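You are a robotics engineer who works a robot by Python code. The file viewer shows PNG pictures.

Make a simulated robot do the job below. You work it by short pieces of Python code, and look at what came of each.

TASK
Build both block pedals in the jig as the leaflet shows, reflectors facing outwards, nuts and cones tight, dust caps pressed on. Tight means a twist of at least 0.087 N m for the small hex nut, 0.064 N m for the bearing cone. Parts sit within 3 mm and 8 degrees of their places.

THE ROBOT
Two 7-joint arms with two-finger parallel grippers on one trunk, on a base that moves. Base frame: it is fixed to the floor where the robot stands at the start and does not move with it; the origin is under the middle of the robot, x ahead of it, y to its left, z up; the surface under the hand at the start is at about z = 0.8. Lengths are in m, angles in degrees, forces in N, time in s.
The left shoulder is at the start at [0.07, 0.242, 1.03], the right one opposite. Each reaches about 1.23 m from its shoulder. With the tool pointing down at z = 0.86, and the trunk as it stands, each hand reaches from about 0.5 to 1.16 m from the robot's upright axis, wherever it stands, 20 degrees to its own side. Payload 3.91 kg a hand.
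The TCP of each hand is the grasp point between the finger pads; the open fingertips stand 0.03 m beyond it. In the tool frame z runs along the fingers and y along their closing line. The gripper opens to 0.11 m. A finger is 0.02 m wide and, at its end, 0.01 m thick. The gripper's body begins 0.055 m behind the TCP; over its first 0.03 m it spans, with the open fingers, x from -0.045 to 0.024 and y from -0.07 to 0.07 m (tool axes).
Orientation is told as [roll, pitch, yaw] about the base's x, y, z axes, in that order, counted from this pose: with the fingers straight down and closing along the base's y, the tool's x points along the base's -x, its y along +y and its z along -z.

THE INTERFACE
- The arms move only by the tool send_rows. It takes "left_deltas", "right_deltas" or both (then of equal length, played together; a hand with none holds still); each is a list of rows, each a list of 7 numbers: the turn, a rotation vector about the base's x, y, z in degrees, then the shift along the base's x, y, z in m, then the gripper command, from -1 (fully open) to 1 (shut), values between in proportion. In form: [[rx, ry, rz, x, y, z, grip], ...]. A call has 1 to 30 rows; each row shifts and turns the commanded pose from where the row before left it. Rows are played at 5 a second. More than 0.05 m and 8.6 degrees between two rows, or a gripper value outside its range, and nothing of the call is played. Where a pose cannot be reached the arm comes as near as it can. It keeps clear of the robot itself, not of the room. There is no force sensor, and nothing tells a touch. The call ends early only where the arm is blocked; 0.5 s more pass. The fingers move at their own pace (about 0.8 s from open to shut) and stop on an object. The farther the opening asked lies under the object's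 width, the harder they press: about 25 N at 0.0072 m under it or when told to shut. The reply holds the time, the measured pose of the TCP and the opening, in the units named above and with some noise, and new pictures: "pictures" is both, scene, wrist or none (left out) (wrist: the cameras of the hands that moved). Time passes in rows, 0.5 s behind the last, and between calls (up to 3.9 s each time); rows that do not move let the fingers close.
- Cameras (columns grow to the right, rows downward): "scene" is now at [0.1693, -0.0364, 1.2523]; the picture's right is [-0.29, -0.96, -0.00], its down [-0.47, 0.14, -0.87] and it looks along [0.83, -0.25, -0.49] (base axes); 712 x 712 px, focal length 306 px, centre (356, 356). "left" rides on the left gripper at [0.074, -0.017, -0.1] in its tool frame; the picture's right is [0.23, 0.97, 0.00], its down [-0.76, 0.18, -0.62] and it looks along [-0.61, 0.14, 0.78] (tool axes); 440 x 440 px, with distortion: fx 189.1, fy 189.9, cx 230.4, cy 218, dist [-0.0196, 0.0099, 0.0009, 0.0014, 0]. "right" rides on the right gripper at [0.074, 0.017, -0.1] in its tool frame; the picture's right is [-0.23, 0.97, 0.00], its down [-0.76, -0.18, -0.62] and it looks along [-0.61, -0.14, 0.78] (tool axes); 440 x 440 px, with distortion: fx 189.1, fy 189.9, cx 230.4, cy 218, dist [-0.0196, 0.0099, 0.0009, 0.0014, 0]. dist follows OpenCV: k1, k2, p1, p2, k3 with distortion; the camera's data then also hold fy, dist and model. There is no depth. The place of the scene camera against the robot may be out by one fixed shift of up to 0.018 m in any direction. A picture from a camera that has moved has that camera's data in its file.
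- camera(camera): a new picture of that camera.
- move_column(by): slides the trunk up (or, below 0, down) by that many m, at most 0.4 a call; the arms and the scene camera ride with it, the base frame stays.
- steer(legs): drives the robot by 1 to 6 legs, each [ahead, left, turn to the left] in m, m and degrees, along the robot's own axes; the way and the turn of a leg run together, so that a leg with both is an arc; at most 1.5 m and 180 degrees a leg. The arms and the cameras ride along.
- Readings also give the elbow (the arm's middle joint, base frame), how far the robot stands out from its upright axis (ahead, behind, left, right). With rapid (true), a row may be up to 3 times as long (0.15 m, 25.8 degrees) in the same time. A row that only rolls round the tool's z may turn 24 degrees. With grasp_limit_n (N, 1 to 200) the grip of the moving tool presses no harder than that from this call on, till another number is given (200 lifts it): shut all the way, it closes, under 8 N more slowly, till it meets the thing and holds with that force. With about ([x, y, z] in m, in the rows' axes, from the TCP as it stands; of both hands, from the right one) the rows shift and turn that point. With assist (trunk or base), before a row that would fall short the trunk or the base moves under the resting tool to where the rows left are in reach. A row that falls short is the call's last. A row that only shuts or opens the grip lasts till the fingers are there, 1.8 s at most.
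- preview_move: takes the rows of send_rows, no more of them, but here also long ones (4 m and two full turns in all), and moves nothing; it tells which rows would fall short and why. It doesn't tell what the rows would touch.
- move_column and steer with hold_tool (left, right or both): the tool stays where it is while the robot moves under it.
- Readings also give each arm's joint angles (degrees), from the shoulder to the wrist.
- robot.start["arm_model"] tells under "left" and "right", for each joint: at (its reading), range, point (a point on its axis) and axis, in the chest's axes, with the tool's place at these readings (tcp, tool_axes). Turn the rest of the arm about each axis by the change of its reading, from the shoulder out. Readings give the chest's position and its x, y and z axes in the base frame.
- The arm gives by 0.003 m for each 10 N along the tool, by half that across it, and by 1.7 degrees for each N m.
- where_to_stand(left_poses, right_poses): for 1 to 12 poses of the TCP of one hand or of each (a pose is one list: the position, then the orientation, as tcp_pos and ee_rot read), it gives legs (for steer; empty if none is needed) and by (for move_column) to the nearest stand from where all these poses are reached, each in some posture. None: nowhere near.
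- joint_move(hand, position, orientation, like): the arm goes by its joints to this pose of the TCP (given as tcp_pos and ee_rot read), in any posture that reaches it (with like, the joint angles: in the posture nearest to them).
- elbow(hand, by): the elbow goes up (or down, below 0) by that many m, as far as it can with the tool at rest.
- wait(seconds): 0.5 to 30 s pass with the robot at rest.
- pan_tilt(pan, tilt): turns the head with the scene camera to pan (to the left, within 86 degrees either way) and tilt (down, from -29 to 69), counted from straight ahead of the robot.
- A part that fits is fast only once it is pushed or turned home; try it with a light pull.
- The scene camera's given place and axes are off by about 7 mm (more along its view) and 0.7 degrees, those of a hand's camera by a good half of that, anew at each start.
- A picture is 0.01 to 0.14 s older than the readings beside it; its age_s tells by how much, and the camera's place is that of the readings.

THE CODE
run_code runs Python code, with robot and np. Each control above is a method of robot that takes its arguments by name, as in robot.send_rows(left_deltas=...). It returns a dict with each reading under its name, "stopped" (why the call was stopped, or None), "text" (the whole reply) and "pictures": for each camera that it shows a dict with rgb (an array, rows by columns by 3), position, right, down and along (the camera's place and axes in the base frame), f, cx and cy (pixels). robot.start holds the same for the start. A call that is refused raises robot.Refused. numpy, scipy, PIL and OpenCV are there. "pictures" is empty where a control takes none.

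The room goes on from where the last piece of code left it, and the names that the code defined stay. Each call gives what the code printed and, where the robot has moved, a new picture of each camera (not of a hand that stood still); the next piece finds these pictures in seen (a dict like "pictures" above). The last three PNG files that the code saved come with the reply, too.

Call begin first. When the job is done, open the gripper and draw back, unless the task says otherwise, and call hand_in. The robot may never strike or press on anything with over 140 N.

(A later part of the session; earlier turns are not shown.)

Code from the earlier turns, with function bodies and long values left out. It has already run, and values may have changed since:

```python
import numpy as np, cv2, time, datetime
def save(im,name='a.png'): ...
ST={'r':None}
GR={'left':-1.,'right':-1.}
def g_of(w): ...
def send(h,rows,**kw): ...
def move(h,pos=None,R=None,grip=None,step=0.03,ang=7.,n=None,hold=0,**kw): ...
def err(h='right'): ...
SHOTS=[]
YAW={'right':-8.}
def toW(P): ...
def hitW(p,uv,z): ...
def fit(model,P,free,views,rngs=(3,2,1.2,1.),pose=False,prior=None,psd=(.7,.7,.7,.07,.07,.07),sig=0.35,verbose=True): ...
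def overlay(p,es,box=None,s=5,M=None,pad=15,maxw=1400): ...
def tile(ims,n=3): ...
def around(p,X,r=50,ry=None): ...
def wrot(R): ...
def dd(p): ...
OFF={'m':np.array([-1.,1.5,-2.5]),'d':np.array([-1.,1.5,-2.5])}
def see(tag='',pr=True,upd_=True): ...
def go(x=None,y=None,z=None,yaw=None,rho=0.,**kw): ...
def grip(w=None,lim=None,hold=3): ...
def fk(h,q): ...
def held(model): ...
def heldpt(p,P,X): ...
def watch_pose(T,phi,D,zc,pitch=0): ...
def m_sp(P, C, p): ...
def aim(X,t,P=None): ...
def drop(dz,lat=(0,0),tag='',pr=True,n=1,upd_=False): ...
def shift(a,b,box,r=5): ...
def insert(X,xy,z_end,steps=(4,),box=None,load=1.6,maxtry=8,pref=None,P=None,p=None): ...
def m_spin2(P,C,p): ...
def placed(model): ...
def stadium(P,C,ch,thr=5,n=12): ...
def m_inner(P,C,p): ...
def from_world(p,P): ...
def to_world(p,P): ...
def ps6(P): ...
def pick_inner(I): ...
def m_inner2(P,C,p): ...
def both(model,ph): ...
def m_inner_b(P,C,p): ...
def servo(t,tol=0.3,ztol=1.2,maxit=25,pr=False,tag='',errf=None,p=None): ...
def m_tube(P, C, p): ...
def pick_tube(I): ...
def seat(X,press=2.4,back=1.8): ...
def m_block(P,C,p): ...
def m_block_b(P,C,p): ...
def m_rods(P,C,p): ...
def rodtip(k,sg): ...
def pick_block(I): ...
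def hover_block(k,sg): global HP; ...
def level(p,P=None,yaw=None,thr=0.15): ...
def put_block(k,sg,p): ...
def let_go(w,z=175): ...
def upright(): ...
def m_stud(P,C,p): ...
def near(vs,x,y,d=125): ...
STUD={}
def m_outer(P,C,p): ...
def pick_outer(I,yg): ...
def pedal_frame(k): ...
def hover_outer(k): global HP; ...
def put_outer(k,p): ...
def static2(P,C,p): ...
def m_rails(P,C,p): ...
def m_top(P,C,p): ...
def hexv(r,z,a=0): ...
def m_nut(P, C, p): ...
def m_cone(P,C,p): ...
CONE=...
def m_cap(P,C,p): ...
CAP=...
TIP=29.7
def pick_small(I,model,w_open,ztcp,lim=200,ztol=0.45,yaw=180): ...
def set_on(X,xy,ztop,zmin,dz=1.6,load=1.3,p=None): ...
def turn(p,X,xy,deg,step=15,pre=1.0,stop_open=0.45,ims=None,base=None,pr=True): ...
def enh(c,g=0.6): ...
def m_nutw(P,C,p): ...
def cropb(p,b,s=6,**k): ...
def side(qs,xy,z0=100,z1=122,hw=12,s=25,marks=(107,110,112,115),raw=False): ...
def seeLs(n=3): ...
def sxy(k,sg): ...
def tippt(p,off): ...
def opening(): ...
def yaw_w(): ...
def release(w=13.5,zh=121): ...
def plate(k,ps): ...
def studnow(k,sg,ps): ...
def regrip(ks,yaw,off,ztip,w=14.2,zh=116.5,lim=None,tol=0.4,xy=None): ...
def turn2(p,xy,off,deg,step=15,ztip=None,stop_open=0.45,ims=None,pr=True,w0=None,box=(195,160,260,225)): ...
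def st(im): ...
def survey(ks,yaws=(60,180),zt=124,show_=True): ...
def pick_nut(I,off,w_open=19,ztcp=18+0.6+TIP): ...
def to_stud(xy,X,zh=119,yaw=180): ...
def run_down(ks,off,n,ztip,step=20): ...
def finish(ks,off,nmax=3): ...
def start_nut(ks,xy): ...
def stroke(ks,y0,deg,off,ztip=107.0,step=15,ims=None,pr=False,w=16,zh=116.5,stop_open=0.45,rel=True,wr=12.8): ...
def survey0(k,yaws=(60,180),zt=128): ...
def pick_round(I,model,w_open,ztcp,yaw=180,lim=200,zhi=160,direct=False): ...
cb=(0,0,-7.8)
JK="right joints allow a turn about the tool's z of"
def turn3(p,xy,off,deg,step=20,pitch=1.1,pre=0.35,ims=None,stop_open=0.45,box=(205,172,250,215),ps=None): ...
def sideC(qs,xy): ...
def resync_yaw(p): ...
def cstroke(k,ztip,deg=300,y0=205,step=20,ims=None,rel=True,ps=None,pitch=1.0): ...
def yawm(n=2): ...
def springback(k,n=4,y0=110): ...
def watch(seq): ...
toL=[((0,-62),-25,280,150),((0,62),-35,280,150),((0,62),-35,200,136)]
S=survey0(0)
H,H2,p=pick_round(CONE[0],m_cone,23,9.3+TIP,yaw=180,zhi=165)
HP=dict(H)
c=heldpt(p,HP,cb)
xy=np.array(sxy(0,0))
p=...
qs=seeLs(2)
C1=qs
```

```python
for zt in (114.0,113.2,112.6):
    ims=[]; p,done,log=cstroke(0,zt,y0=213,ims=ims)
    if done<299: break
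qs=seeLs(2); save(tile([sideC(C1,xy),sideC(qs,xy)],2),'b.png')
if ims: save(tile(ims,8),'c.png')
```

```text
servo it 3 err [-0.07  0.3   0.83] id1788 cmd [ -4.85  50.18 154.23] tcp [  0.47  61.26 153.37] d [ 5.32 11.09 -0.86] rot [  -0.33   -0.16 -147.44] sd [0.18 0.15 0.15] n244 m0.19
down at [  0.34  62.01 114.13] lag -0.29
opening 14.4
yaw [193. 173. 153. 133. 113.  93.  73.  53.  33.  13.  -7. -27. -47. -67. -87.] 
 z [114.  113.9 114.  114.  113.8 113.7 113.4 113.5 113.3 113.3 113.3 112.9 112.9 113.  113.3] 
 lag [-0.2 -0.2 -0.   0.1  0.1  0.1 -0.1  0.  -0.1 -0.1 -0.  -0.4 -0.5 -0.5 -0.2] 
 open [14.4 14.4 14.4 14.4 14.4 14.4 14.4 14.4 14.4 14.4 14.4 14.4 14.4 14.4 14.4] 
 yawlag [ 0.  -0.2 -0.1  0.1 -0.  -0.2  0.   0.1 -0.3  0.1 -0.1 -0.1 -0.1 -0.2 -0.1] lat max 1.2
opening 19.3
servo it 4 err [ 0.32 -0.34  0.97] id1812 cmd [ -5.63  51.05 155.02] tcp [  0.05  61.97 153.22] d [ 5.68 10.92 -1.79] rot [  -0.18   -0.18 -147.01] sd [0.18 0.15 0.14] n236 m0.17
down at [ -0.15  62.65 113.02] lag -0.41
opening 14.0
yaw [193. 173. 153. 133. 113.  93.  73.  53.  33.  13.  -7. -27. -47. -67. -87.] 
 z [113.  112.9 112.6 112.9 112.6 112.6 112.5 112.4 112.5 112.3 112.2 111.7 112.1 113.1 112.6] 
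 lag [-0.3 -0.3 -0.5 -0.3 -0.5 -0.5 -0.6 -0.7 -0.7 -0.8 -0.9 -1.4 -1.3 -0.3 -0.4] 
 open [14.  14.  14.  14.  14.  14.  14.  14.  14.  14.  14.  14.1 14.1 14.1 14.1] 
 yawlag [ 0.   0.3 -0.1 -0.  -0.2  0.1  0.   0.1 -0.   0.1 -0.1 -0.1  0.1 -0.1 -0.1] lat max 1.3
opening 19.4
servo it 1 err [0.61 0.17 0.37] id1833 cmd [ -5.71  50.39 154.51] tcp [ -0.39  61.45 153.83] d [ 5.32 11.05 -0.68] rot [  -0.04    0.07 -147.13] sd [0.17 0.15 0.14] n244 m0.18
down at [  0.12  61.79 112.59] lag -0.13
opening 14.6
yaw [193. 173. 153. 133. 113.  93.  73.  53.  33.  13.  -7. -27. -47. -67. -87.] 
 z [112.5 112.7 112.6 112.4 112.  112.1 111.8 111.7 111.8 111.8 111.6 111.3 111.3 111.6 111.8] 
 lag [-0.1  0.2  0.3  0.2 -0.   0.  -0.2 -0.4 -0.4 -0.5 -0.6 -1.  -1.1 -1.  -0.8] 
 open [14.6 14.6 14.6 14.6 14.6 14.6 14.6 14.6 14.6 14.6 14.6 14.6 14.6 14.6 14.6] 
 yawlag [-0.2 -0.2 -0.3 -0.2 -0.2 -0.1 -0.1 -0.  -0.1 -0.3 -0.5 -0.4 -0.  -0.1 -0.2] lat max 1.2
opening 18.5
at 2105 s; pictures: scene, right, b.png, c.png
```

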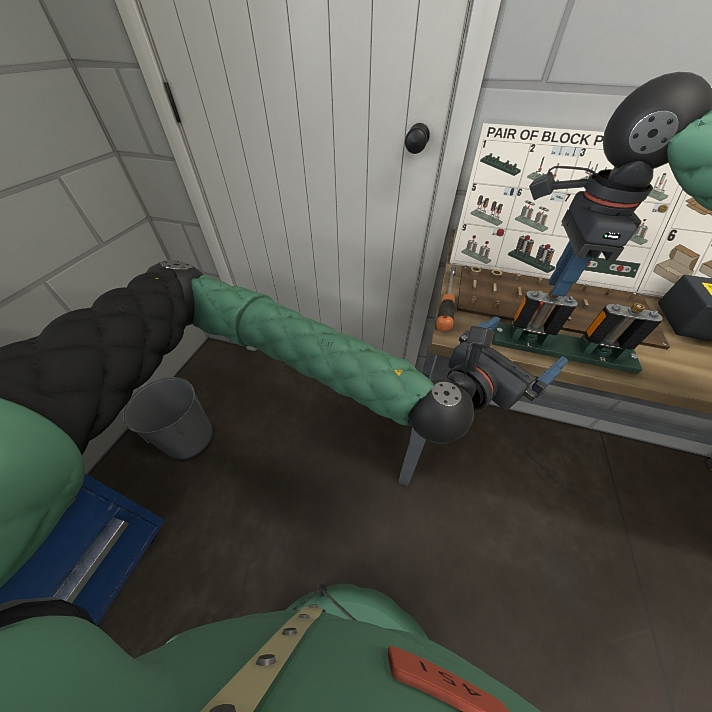

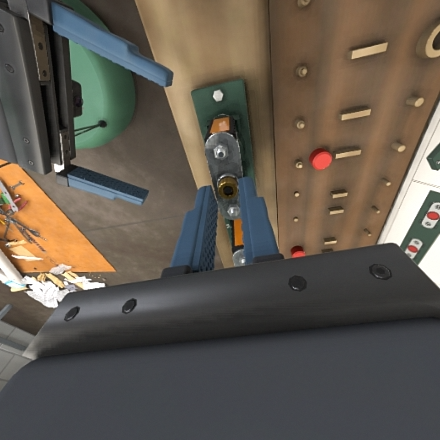

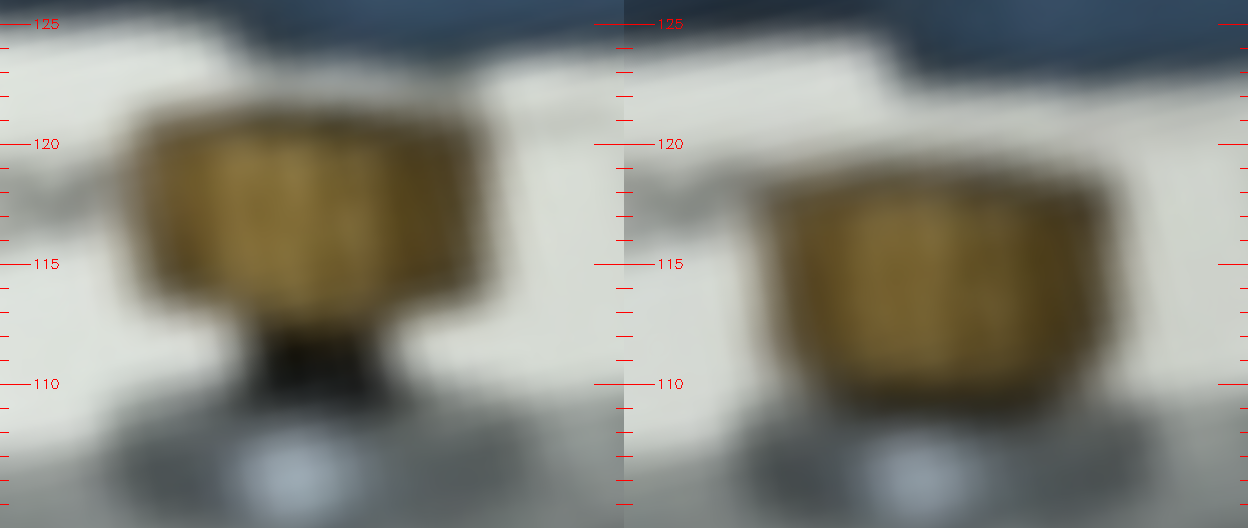

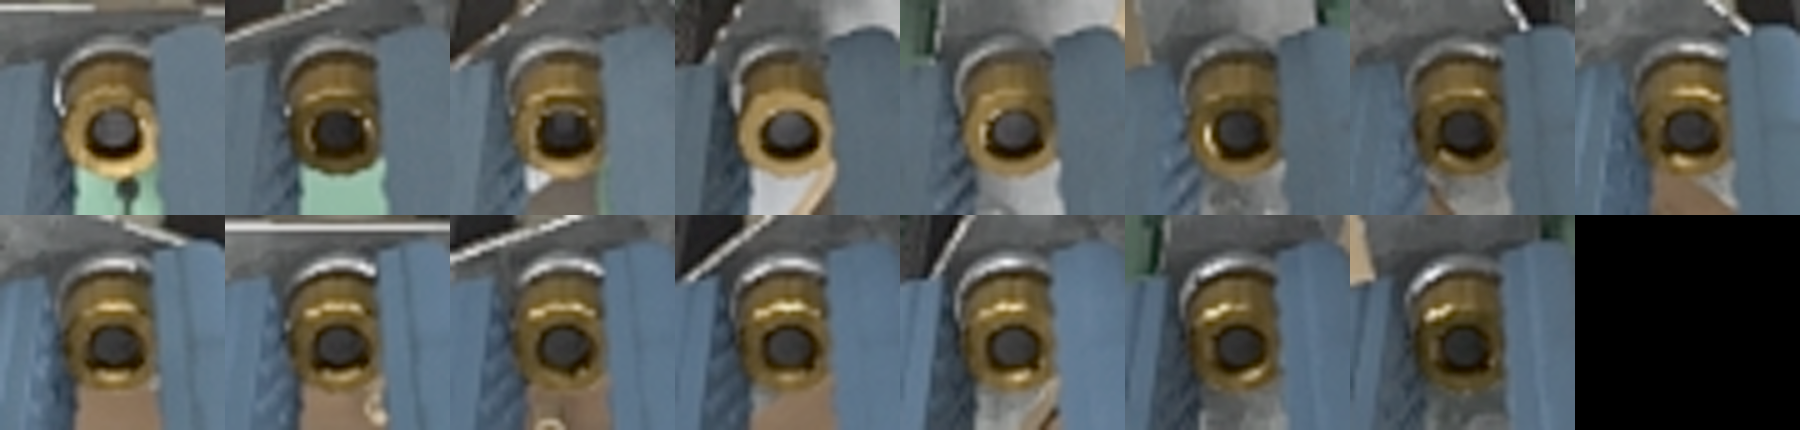

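```python
qprev=qs
ims=[]; p,done,log=cstroke(0,112.3,y0=213,ims=ims,step=15); q1=seeLs(2)
ims=[]; p,done,log=cstroke(0,111.9,deg=150,y0=130,ims=ims,step=10,pitch=0.3)
qs=seeLs(2); save(tile([sideC(qprev,xy),sideC(q1,xy),sideC(qs,xy)],3),'b.png')
if ims: save(tile(ims,8),'c.png')
```

```text
servo it 1 err [ 0.21  0.23 -0.2 ] id1857 cmd [ -6.09  50.69 156.37] tcp [  0.12  61.42 154.4 ] d [ 6.22 10.73 -1.97] rot [  -0.11   -0.16 -147.42] sd [0.18 0.15 0.14] n240 m0.20
down at [  0.14  61.9  112.47] lag 0.66
opening 14.7
yaw [198. 183. 168. 153. 138. 123. 108.  93.  78.  63.  48.  33.  18.   3. -12. -27. -42. -57. -72. -87.] 
 z [111.7 111.5 111.7 111.6 111.6 111.4 111.3 111.2 111.1 111.  111.  111.  110.9 111.  110.9 110.5 110.4 110.5 110.9 111.1] 
 lag [ 0.1 -0.   0.2  0.3  0.4  0.4  0.3  0.3  0.3  0.2  0.2  0.3  0.2  0.3  0.3 -0.1 -0.3 -0.4 -0.   0.3] 
 open [14.7 14.7 14.7 14.7 14.7 14.7 14.7 14.7 14.7 14.7 14.7 14.7 14.7 14.7 14.7 14.7 14.7 14.6 14.5 14.4] 
 yawlag [0.4 0.3 0.3 0.1 0.2 0.1 0.3 0.3 0.2 0.3 0.4 0.3 0.  0.3 0.2 0.1 0.5 0.5 0.4 0.4] lat max 1.4
opening 19.5
servo it 1 err [0.16 0.54 0.01] id1886 cmd [ -7.2   50.31 157.09] tcp [ -0.34  61.11 154.19] d [ 6.86 10.8  -2.9 ] rot [ -0.04  -0.16 129.82] sd [0.18 0.18 0.17] n226 m0.08
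down at [  0.44  62.16 111.38] lag 0.09
opening 14.3
yaw [120. 110. 100.  90.  80.  70.  60.  50.  40.  30.  20.  10.  -0. -10. -20.] 
 z [111.7 111.5 111.5 111.3 111.2 111.2 111.1 111.2 111.1 111.1 111.2 111.  111.1 111.2 110.9] 
 lag [ 0.6  0.5  0.6  0.4  0.3  0.2  0.   0.1 -0.  -0.1 -0.1 -0.4 -0.3 -0.3 -0.7] 
 open [14.2 14.7 14.8 14.6 14.2 14.7 14.7 14.7 14.3 14.3 14.6 14.7 14.6 14.3 14.4] 
 yawlag [0.5 0.5 0.6 0.3 0.4 0.4 0.5 0.5 0.6 0.6 0.4 0.5 0.5 0.7 0.3] lat max 1.2
opening 19.8
at 2162 s; pictures: scene, right, b.png, c.png
```

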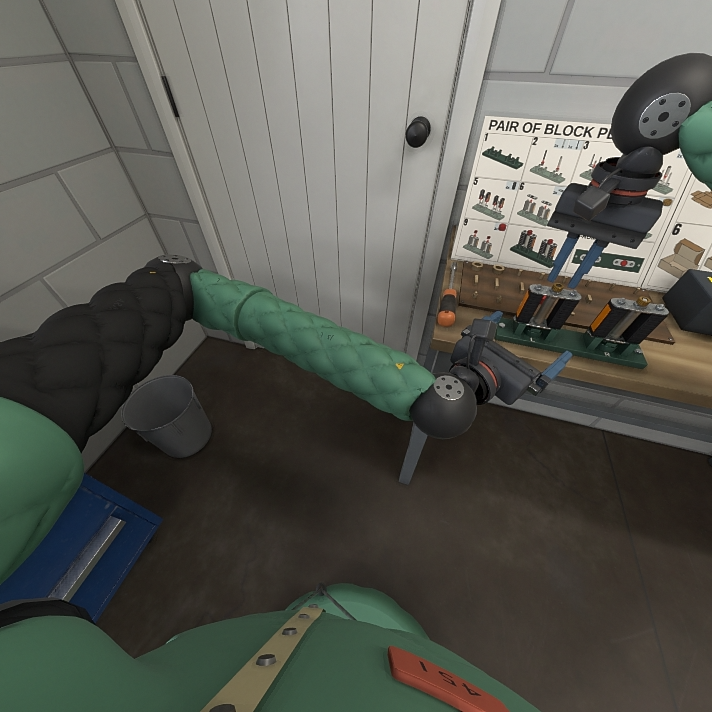

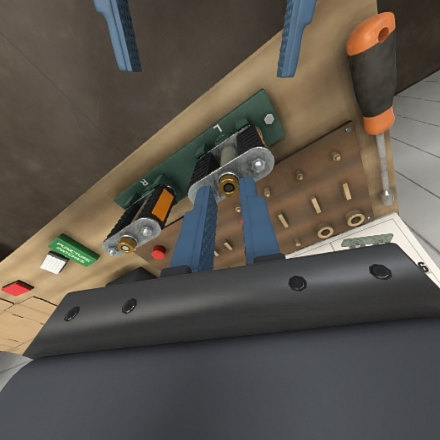

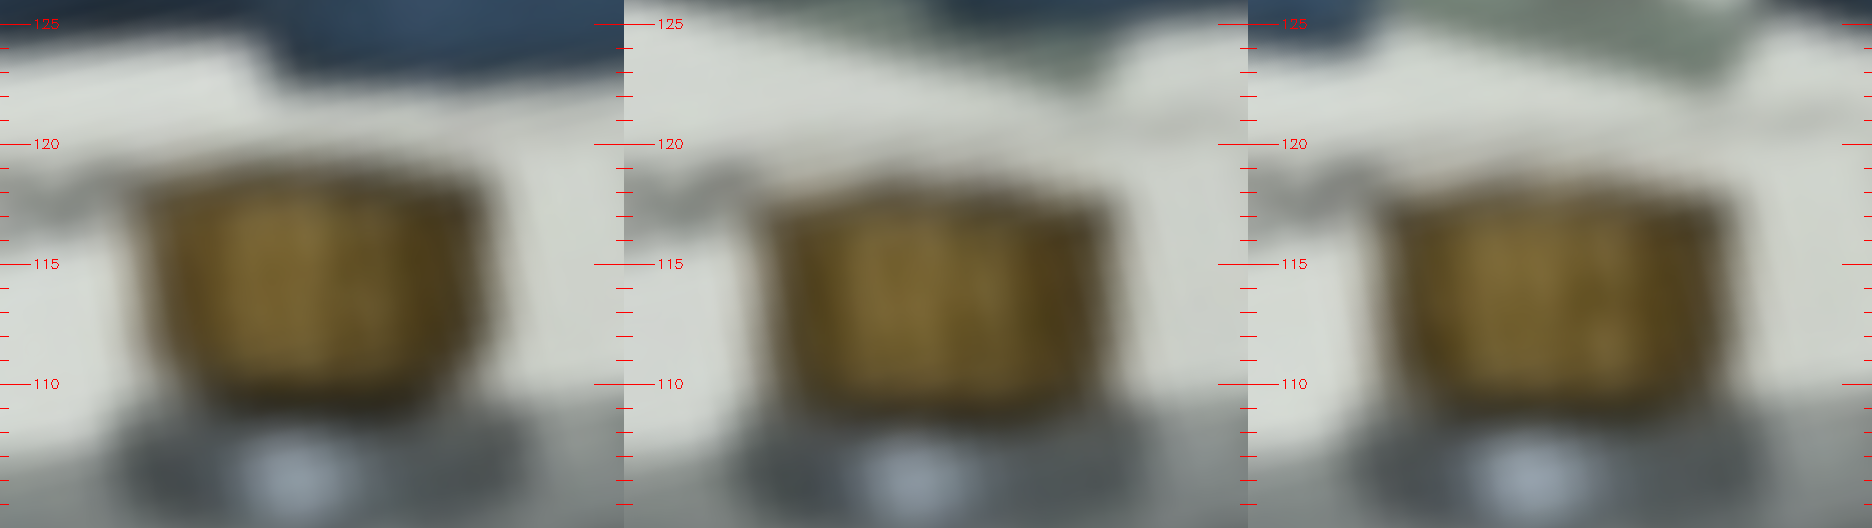

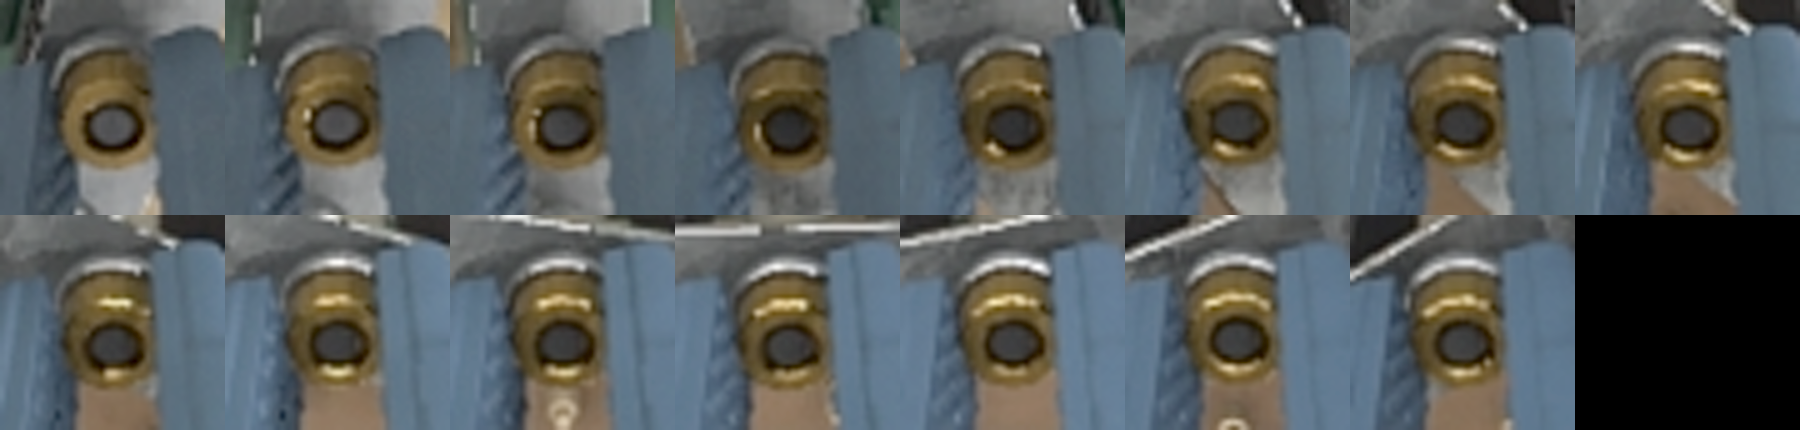

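```python
CL=qs
go(z=135+TIP,hold=0); go(-6,62,None,120,grip=g_of(0.034),hold=2); v=see()
Kc=dict(CONE[0]); Kc.update(x=0,y=62,z=117.8); Kc=fit(placed(m_cone),Kc,['x','y'],[v],rngs=(2,1.2,1)); print(ps6(plate(0,[v])))
H,H2,p=pick_round(CAP[0],m_cap,32,12.5+TIP,yaw=180,zhi=168)
```

```text
id1909 cmd [-12.22  51.01 166.95] tcp [ -5.8   60.36 164.04] d [ 6.42  9.35 -2.9 ] rot [  0.01  -0.09 120.36] sd [0.16 0.2  0.18] n231 m0.09
x=0.17(0.10) y=62.70(0.10) | n [40] med 0.18
[  0.1   62.24 105.82  -0.1   -0.23  -0.06]
servo it 1 err [-0.03  0.05  0.57] id1911 cmd [104.75  14.98  66.48] tcp [111.73  25.36  63.63] d [ 6.98 10.38 -2.85] rot [  -0.08   -0.01 -179.75] sd [0.08 0.07 0.07] n211 m0.09
x=111.70(10.00) y=25.76(10.00) | n [0] med nan
servo it 2 err [-0.35 -0.04 -0.22] id1914 cmd [104.29  15.46  43.66] tcp [112.05  25.45  42.42] d [ 7.76  9.98 -1.24] rot [  -0.04   -0.02 -179.74] sd [0.07 0.06 0.06] n187 m0.10
opening 0.0
id1915 cmd [104.29  15.46  43.66] tcp [111.8   25.31  42.64] d [ 7.5   9.85 -1.02] rot [  -0.08   -0.04 -179.73] sd [0.07 0.05 0.06] n191 m0.09
from pick [  0.08  -0.42 -19.91   0.06  -0.13 179.73]
id1916 cmd [104.29  15.46  65.67] tcp [111.84  25.18  63.4 ] d [ 7.54  9.72 -2.27] rot [  -0.11   -0.04 -179.74] sd [0.08 0.07 0.07] n231 m0.10
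0.0
x=0.08(10.00) y=-0.42(10.00) | n [0] med nan
at 2179 s; pictures: scene, right, k.png
```

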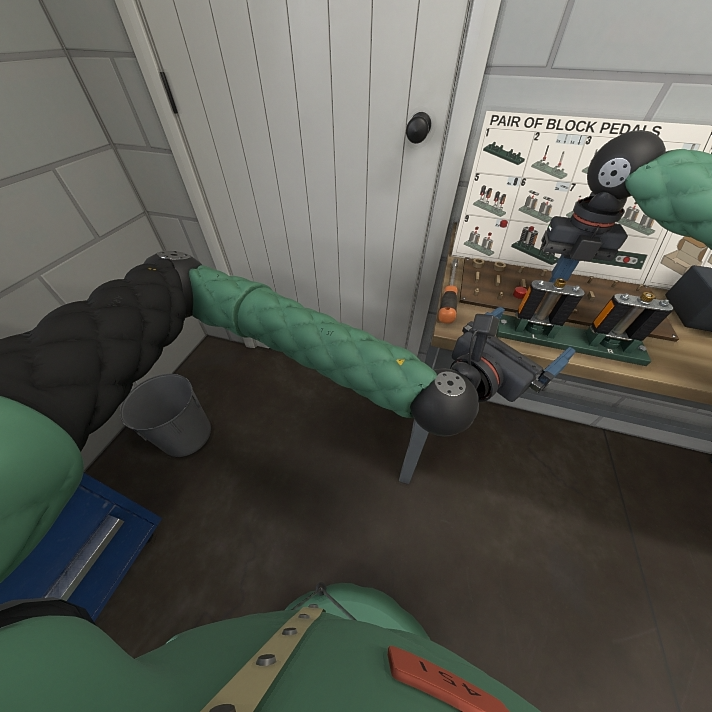

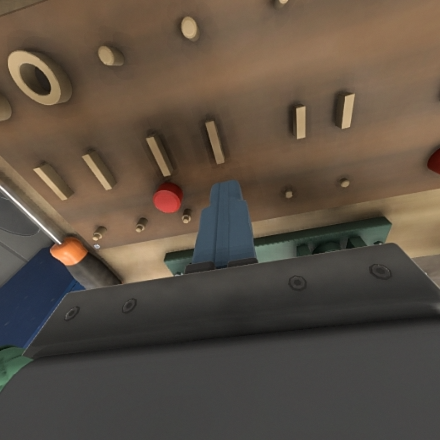

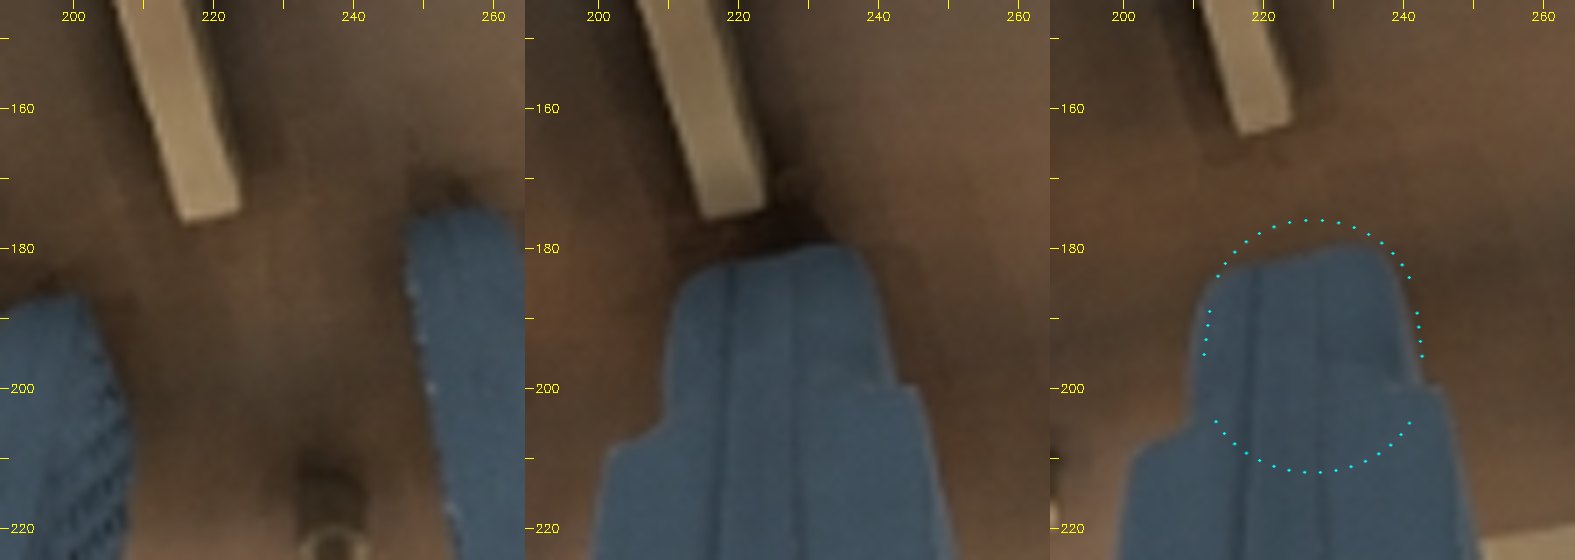

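```python
def reds(s,z=20):
    im=s['rgb'].astype(int); m=((im[...,0]>1.9*im[...,1])&(im[...,0]>90)&(im[...,2]>0.7*im[...,1])).astype(np.uint8)
    n,lab,stt,cen=cv2.connectedComponentsWithStats(m); out=[]
    for i in range(1,n):
        if stt[i,4]>40:
            X=hitW(s,cen[i],z)
            if 50<X[0]<260 and abs(X[1])<200: out.append((int(round(X[0])),int(round(X[1])),int(stt[i,4])))
    return out
last=None
for s in SHOTS:
    if s['cam']=='right' and 'n' in s and s['id']>=1750:
        r=[o for o in reds(s) if o[1]>-60]
        if r and (last is None or np.hypot(r[0][0]-last[0],r[0][1]-last[1])>6 or s['id']>1895): print(s['id'],r,np.round(toW(s['tp'])),round(wrot(s['tR'])[2])); last=r[0]
```

```text
1750 [(111, 27, 916)] [ 85. -24.  38.] -180
1840 [(105, 28, 428)] [ -0.  62. 142.] 173
1842 [(111, 25, 946)] [ -1.  62. 142.] 133
1876 [(113, 32, 64)] [  0.  62. 141.] 3
1877 [(106, 21, 90)] [  1.  63. 141.] -12
1879 [(110, 26, 208)] [  1.  62. 140.] -42
1896 [(109, 25, 430)] [ -0.  62. 141.] 80
1897 [(109, 25, 372)] [ -0.  63. 141.] 70
1898 [(109, 25, 333)] [ -0.  63. 141.] 60
1899 [(109, 26, 288)] [ -0.  62. 141.] 50
1900 [(108, 26, 266)] [ -0.  62. 141.] 40
1901 [(108, 24, 205)] [ -0.  62. 141.] 30
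1904 [(110, 30, 130)] [  1.  62. 141.] 0
1905 [(108, 23, 146)] [  0.  62. 141.] -9
1909 [(111, 25, 650)] [ -6.  60. 164.] 120
1910 [(108, 81, 489)] [113.  26.  67.] -180
1911 [(108, 81, 490)] [112.  25.  64.] -180
1912 [(108, 81, 529)] [112.  25.  45.] -180
1913 [(108, 81, 514)] [113.  25.  43.] -180
1914 [(109, 81, 519)] [112.  25.  42.] -180
1915 [(108, 81, 560)] [112.  25.  43.] -180
1916 [(108, 81, 498)] [112.  25.  63.] -180
at 2179 s; pictures: none, as the robot has not moved
```

```python
go(z=85,grip=g_of(0.04),hold=0); go(100,81,85,180); p=see()
I=dict(CAP[0]); I.update(x=108,y=81); I=fit(placed(m_cap),I,['x','y'],[p],rngs=(4,2.5,1.5,1))
go(100,81,68,165); p2=see()
I=fit(placed(m_cap),I,['x','y','z'],[p,p2],rngs=(2,1.2,1)); CAP[0]=I
save(tile([overlay(s,placed(m_cap)(I,toW(s['position']),s),around(s,(I['x'],I['y'],18),50),7) for s in (p,p2)],2),'k.png')
```

```text
id1917 cmd [92.5  71.15 86.79] tcp [99.56 81.06 85.01] d [ 7.06  9.91 -1.78] rot [  -0.18   -0.06 -179.75] sd [0.07 0.07 0.05] n318 m0.14
x=108.37(0.09) y=80.21(0.09) | n [40] med 0.15
id1918 cmd [92.68 71.12 69.78] tcp [99.04 81.63 67.43] d [ 6.37 10.51 -2.35] rot [  0.27   0.03 165.  ] sd [0.08 0.07 0.07] n216 m0.09
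x=107.93(0.17) y=80.28(0.09) z=21.51(0.45) | n [40, 40] med 0.13
at 2182 s; pictures: scene, right, left, k.png
```

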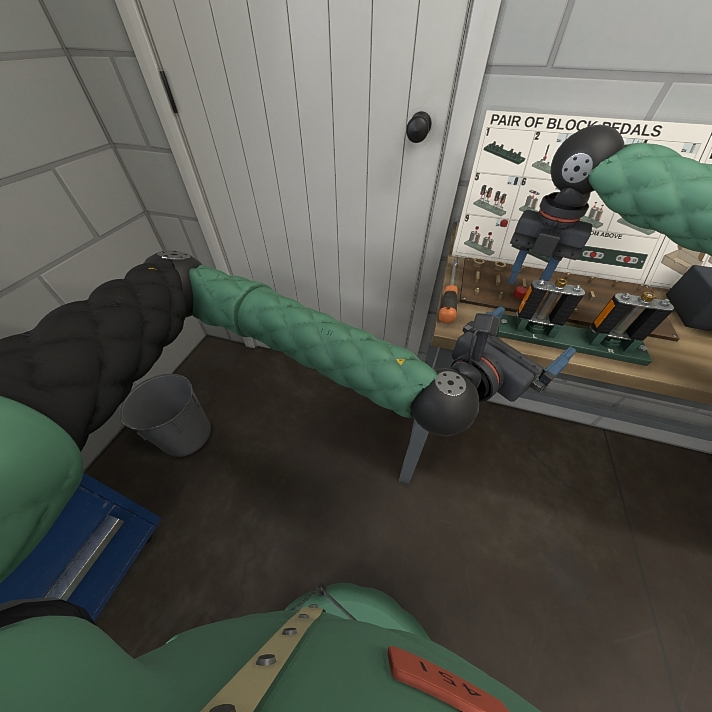

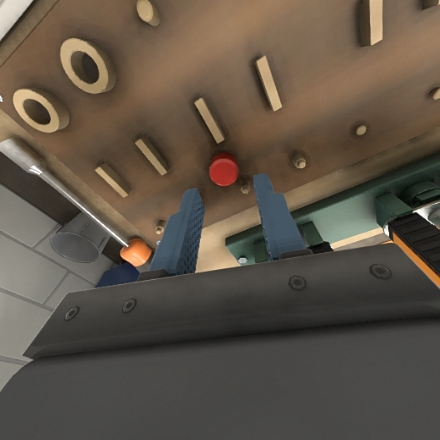

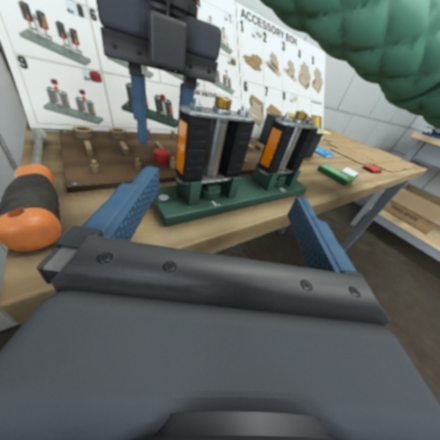

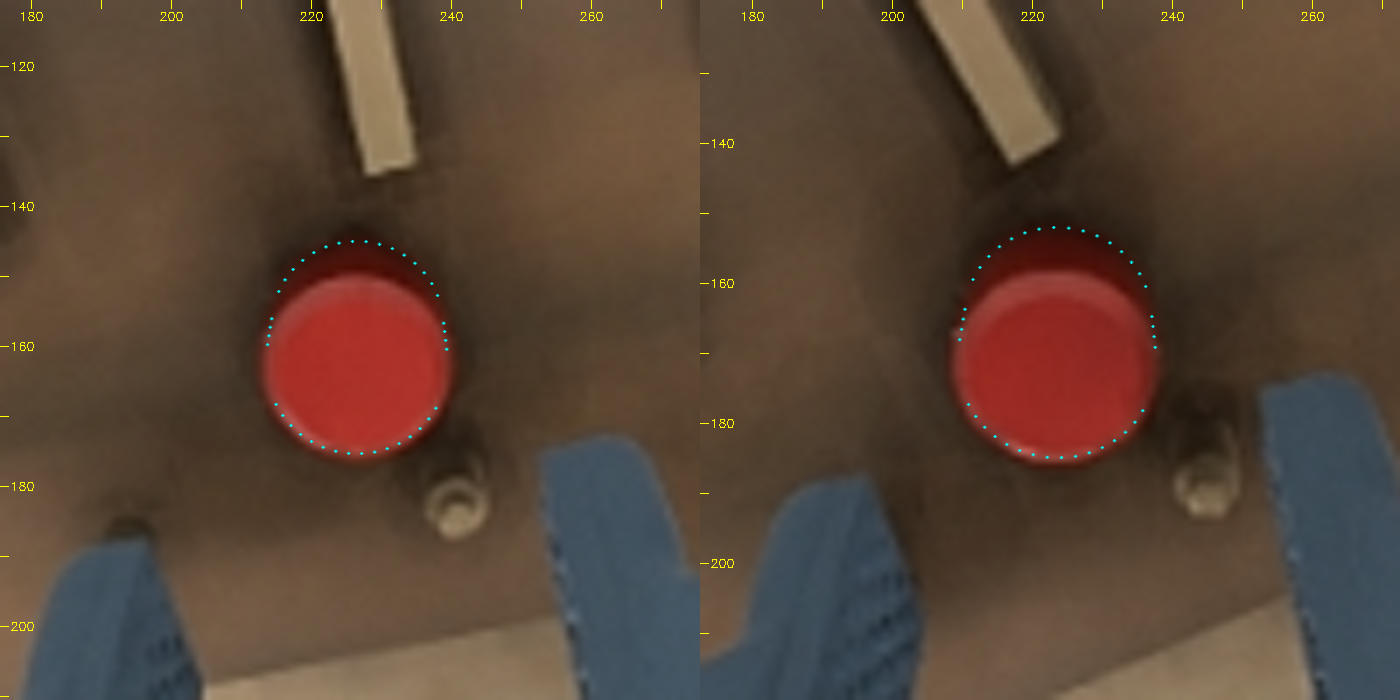

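```python
def capat(s,near,z=20):
    r=[o for o in reds(s,z) if np.hypot(o[0]-near[0],o[1]-near[1])<7 and o[2]>200]; return len(r)>0
def pick_cap(I,w_open=32,ztcp=12.5+TIP,yaw=180):
    a=np.radians(yaw); tgt=lambda I,z:(I['x']-.35*np.sin(a),I['y']+.35*np.cos(a),z)
    go(I['x'],I['y'],ztcp+24,yaw,grip=g_of(w_open/1000),step=0.015); p=servo(tgt(I,ztcp+22),1.0,1.5)
    if not capat(p,(I['x'],I['y'])): print('CAP NOT THERE',reds(p)); return None,None,p
    I=fit(placed(m_cap),dict(I),['x','y'],[p],rngs=(2.5,1.5,1))
    go(z=ztcp+3,step=0.005); p=servo(tgt(I,ztcp),0.5,0.7,maxit=30)
    if not capat(p,(I['x'],I['y'])): print('CAP NOT THERE',reds(p)); return None,None,p
    grip(None,200); p1=see(); H=from_world(p1,I); print('from pick',ps6(H))
    go(z=ztcp+22,step=0.003); p2=see(); print(opening())
    H2=fit(held(m_cap),dict(H),['x','y'],[p2],rngs=(2,1.2,1))
    b=[190,150,265,230]
    save(tile([cropb(p,b,7),cropb(p1,b,7),overlay(p2,held(m_cap)(H2,None,p2),b,7)]),'k.png')
    return H,H2,p2
CAP[0].update(x=108.35,y=80.25,z=22.5,h=14.5)
H,H2,p=pick_cap(CAP[0])
```

```text
servo it 0 err [-0.26  0.6  -1.2 ] id1919 cmd [101.41  70.12  68.21] tcp [108.61  79.3   65.4 ] d [ 7.19  9.19 -2.81] rot [  -0.09    0.08 -179.49] sd [0.06 0.07 0.06] n246 m0.12
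x=108.11(0.09) y=80.09(0.09) | n [40] med 0.21
servo it 2 err [-0.08 -0.13 -0.48] id1922 cmd [100.47  69.63  45.09] tcp [108.2   79.87  42.68] d [ 7.73 10.24 -2.41] rot [   0.03   -0.04 -179.57] sd [0.06 0.06 0.06] n190 m0.13
opening 22.0
id1923 cmd [100.47  69.63  45.09] tcp [107.92  79.69  42.99] d [ 7.45 10.06 -2.1 ] rot [  -0.04   -0.08 -179.58] sd [0.06 0.06 0.06] n192 m0.15
from pick [ -0.23  -0.39 -20.49   0.13  -0.06 179.58]
id1924 cmd [100.47  69.63  66.38] tcp [107.76  80.54  64.12] d [ 7.29 10.91 -2.26] rot [  -0.09   -0.07 -179.57] sd [0.06 0.07 0.06] n226 m0.12
22.0
x=-0.25(0.08) y=-0.28(0.08) | n [36] med 0.14
at 2189 s; pictures: scene, right, left, k.png
```

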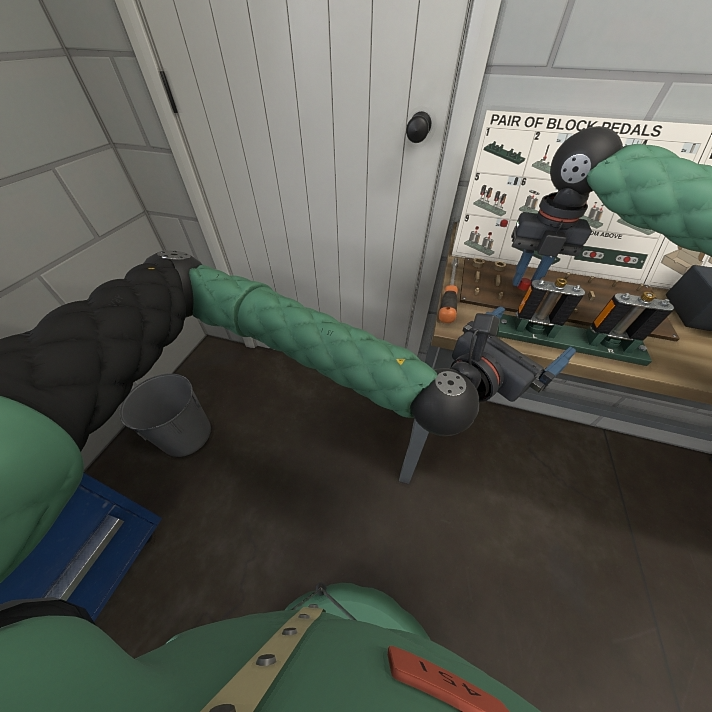

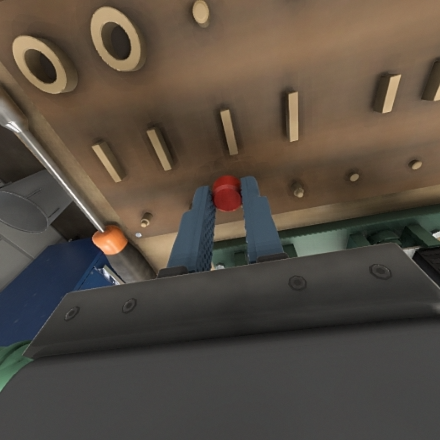

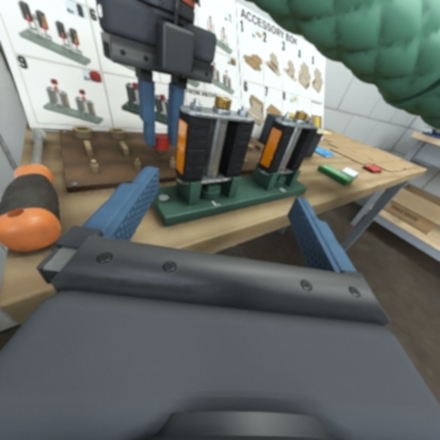

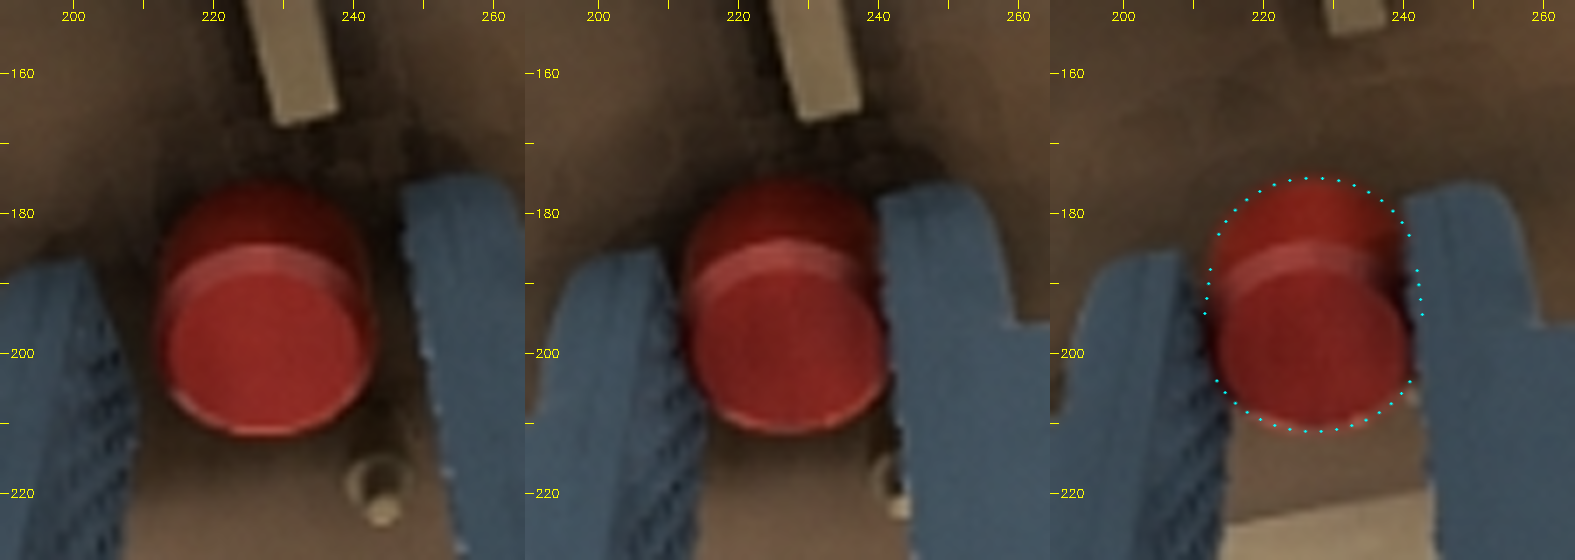

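```python
HP=dict(H2); HP.update(x=-0.25,y=-0.33,rx=0,ry=0,rz=180); rim=(0,0,-14.5)
xy=np.array([0.12,62.3])
go(z=175,hold=0); go(xy[0],xy[1],175,130,hold=0); go(z=121+14.5-HP['z'],step=0.008); p=see()
p=servo((0,0,0),0.3,0.8,errf=aim(rim,(xy[0],xy[1],120.5)),p=p); qs=seeLs(2); print(heldpt(p,HP,rim),ps6(plate(0,[p])))
def sideK(qs,xy): return side(qs,xy,z0=100,z1=138,hw=20,s=17,marks=(105,110,115,120,125,130,135))
save(tile([sideK(qs,xy),cropb(p,[190,150,265,230],8)],2),'b.png')
```

```text
id1925 cmd [ -7.34  51.87 158.21] tcp [ -0.71  61.24 156.45] d [ 6.63  9.36 -1.76] rot [ -0.19  -0.07 130.24] sd [0.18 0.19 0.18] n233 m0.09
servo it 1 err [-0.24 -0.04  0.74] id1926 cmd [ -7.3   52.39 157.07] tcp [ -0.11  62.21 154.75] d [ 7.2   9.82 -2.31] rot [ -0.19  -0.08 130.23] sd [0.18 0.19 0.18] n227 m0.10
[  0.3623  62.3433 119.7619] [  0.18  62.22 105.82  -0.1   -0.23  -0.05]
at 2194 s; pictures: scene, right, b.png
```

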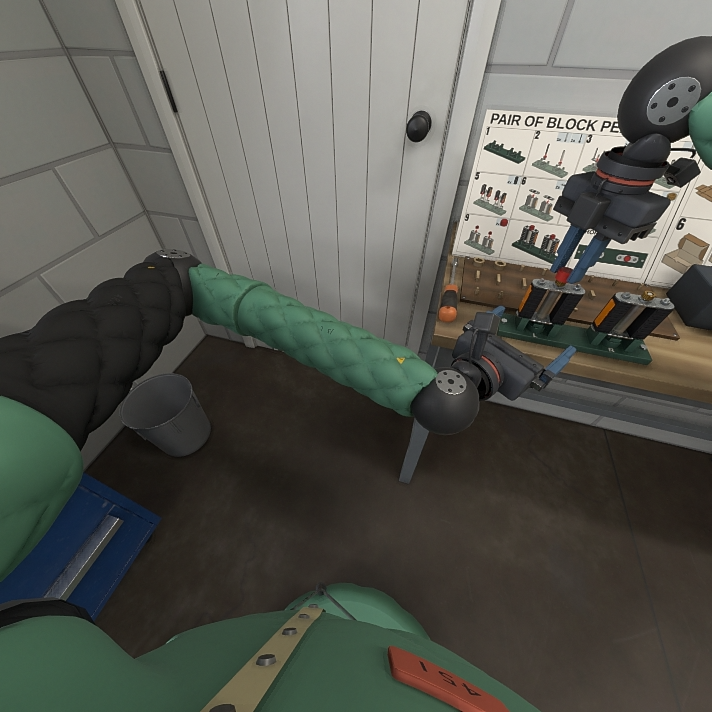

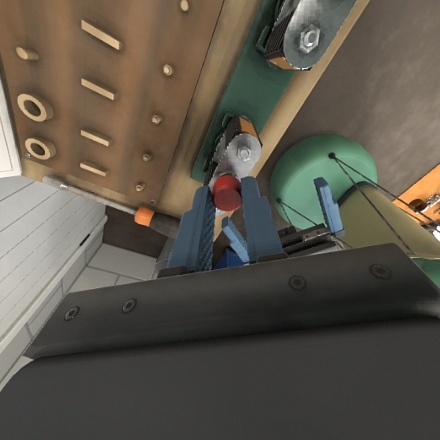

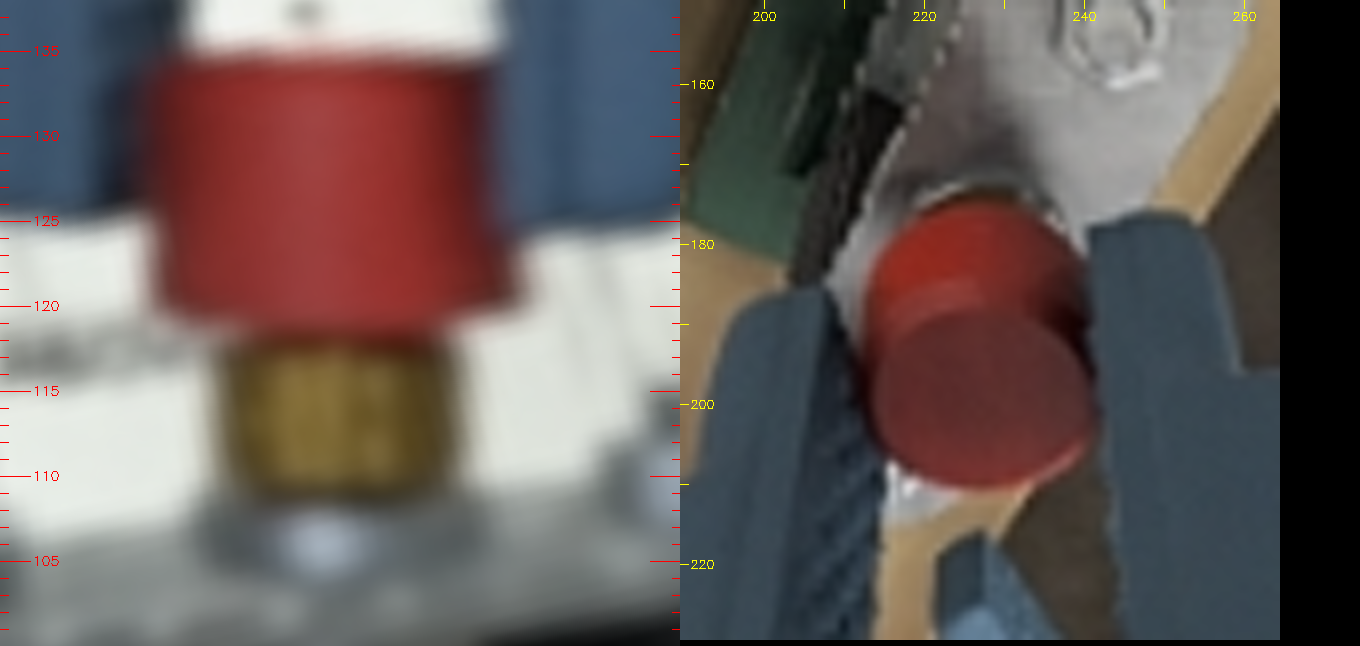

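```python
def push_cap(p,xy,maxlag=5.5,zend=104.8,base=None):
    base=OFF['m'][2] if base is None else base; pref=p
    for i in range(16):
        c=heldpt(p,HP,rim); lag=dd(p)[2]-base; sl=shift(pref,p,(214,180,242,213),4)
        print('  at',np.round(c,2),'lag %.2f'%lag,'open',opening(),'slip',sl,'rp',np.round(wrot(p['tR'])[:2],2))
        if lag>maxlag or c[2]<zend or np.abs(sl[0]).max()>1.2 or (lag>2 and c[2]>112): break
        p=drop(3 if c[2]>113.5 else 1.6,np.clip((np.array(xy)-c[:2])*.5,-.5,.5) if lag<1.5 else (0,0),pr=False)
    return p,base
p,base=push_cap(p,xy); qs=seeLs(2)
save(tile([sideK(qs,xy),cropb(p,[190,150,265,230],8)],2),'b.png')
```

```text
at [  0.36  62.34 119.76] lag -0.17 open 22.0 slip (array([0., 0.]), 1.0) rp [-0.19 -0.08]
  at [  0.22  62.19 116.69] lag -0.24 open 22.0 slip (array([0.   , 0.125]), 0.97) rp [-0.21 -0.06]
  at [  0.16  61.92 114.08] lag 0.14 open 22.0 slip (array([0., 0.]), 0.95) rp [-0.2  -0.07]
  at [ -0.29  62.83 111.37] lag 0.44 open 22.0 slip (array([0.   , 0.125]), 0.94) rp [-0.2  -0.08]
  at [  0.62  62.83 109.49] lag 0.16 open 22.0 slip (array([0.125, 0.375]), 0.88) rp [-0.19 -0.08]
  at [ -0.14  61.36 107.81] lag 0.08 open 22.0 slip (array([0.375, 0.25 ]), 0.83) rp [-0.2  -0.08]
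  at [  0.04  61.73 106.68] lag 0.55 open 22.0 slip (array([0.375, 0.25 ]), 0.82) rp [-0.19 -0.07]
  at [  0.27  62.55 105.61] lag 1.08 open 22.0 slip (array([0.625, 0.25 ]), 0.8) rp [-0.08 -0.05]
  at [  0.02  62.51 105.54] lag 2.61 open 22.0 slip (array([0.625, 0.25 ]), 0.81) rp [-0.2   0.03]
  at [  0.42  62.41 105.57] lag 4.24 open 22.0 slip (array([0.625, 0.25 ]), 0.8) rp [-0.1  -0.07]
  at [  0.22  62.46 105.59] lag 5.86 open 22.0 slip (array([0.625, 0.25 ]), 0.8) rp [-0.21  0.  ]
at 2199 s; pictures: scene, right, left, b.png
```

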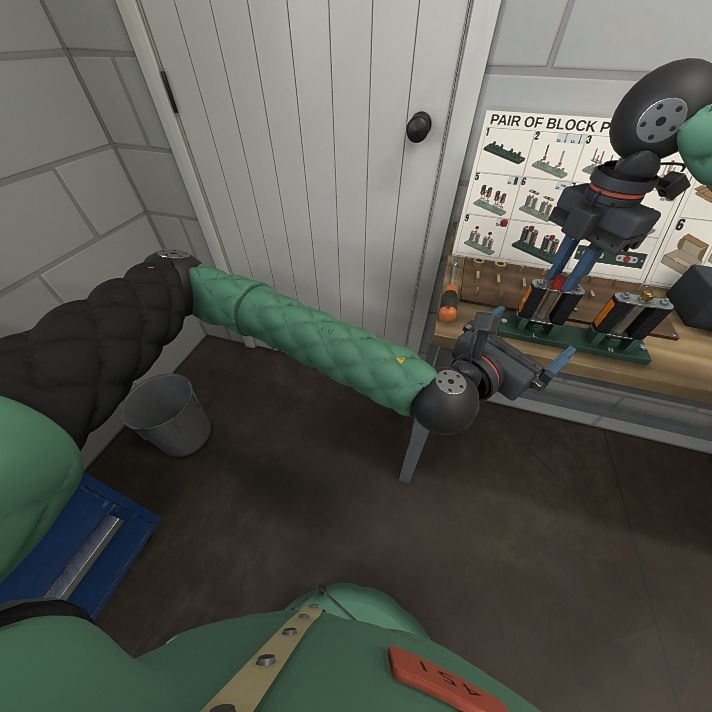

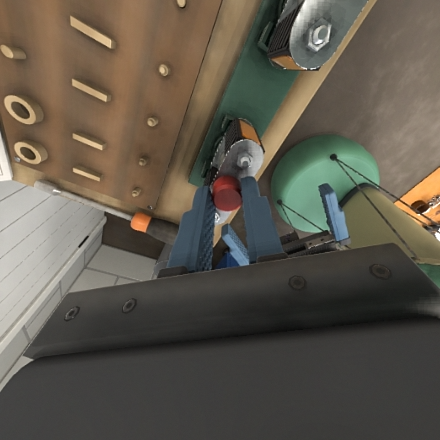

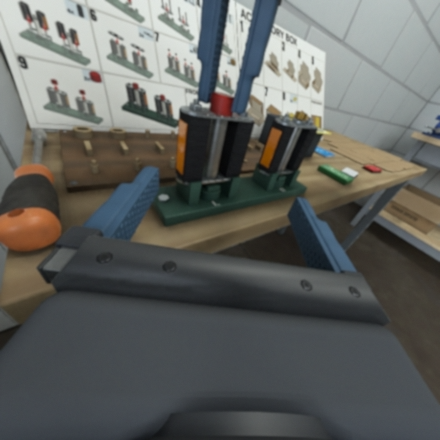

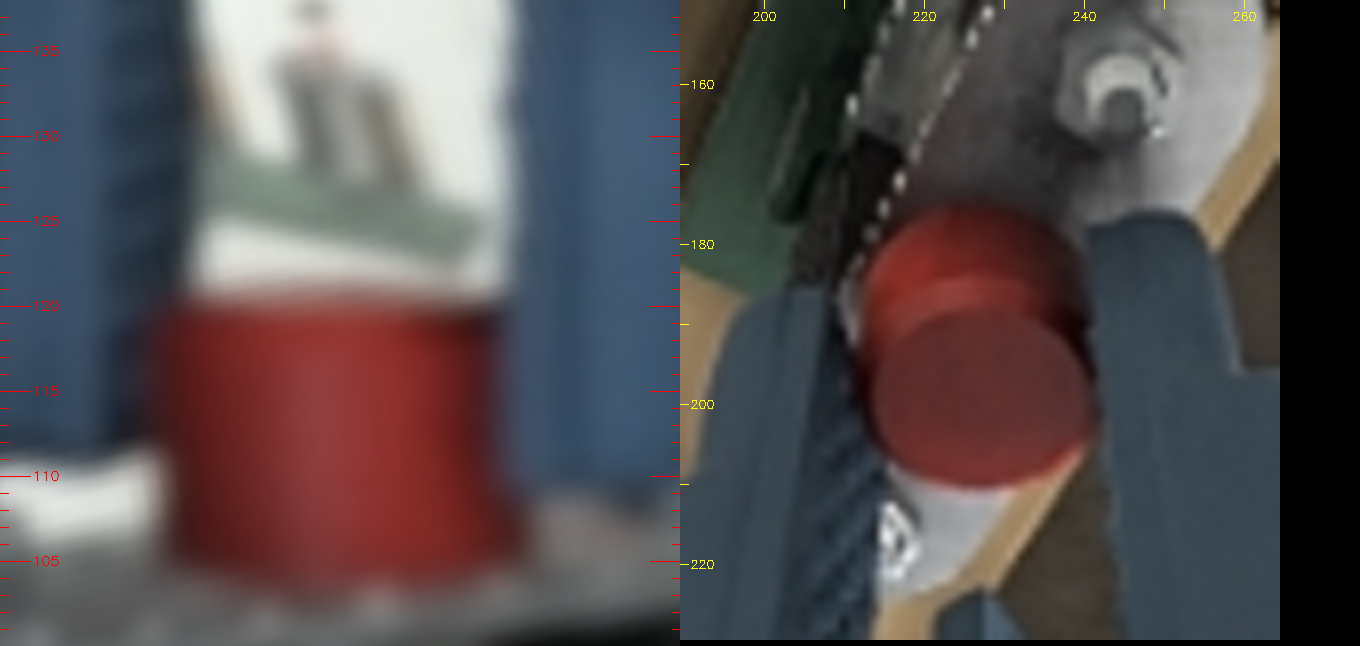

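```python
def rpt(p,t=''): 
    print(t,'rim',np.round(heldpt(p,HP,rim),2),'lag %.2f'%(dd(p)[2]-base),'open',opening())
for i in range(2): p=drop(1.6,pr=False); rpt(p,'press')
qa=seeLs(2)
lag=dd(p)[2]-base; p=drop(-(lag-0.8),n=3,pr=False); rpt(p,'ease'); qb=seeLs(2)
p=drop(-1.3,pr=False); rpt(p,'pull'); p=drop(-1.3,pr=False); rpt(p,'pull'); qc=seeLs(2)
f_=lambda q_: side(q_,xy,z0=96,z1=126,hw=18,s=17,marks=(100,105,110,115,120,125))
save(tile([f_(qa),f_(qb),f_(qc)],3),'b.png')
save(tile([enh(side(q_,xy,z0=15,z1=50,hw=22,s=13,marks=(20,30,40))) for q_ in (qa,qb,qc)],3),'d.png')
```

```text
press rim [  0.24  62.39 105.58] lag 7.44 open 22.0
press rim [  0.36  62.61 105.25] lag 8.72 open 21.9
ease rim [  0.39  62.42 104.97] lag 0.52 open 21.8
pull rim [  0.28  62.22 105.07] lag -0.68 open 21.8
pull rim [ -0.04  61.68 105.82] lag -1.23 open 21.8
at 2202 s; pictures: scene, left, b.png, d.png
```

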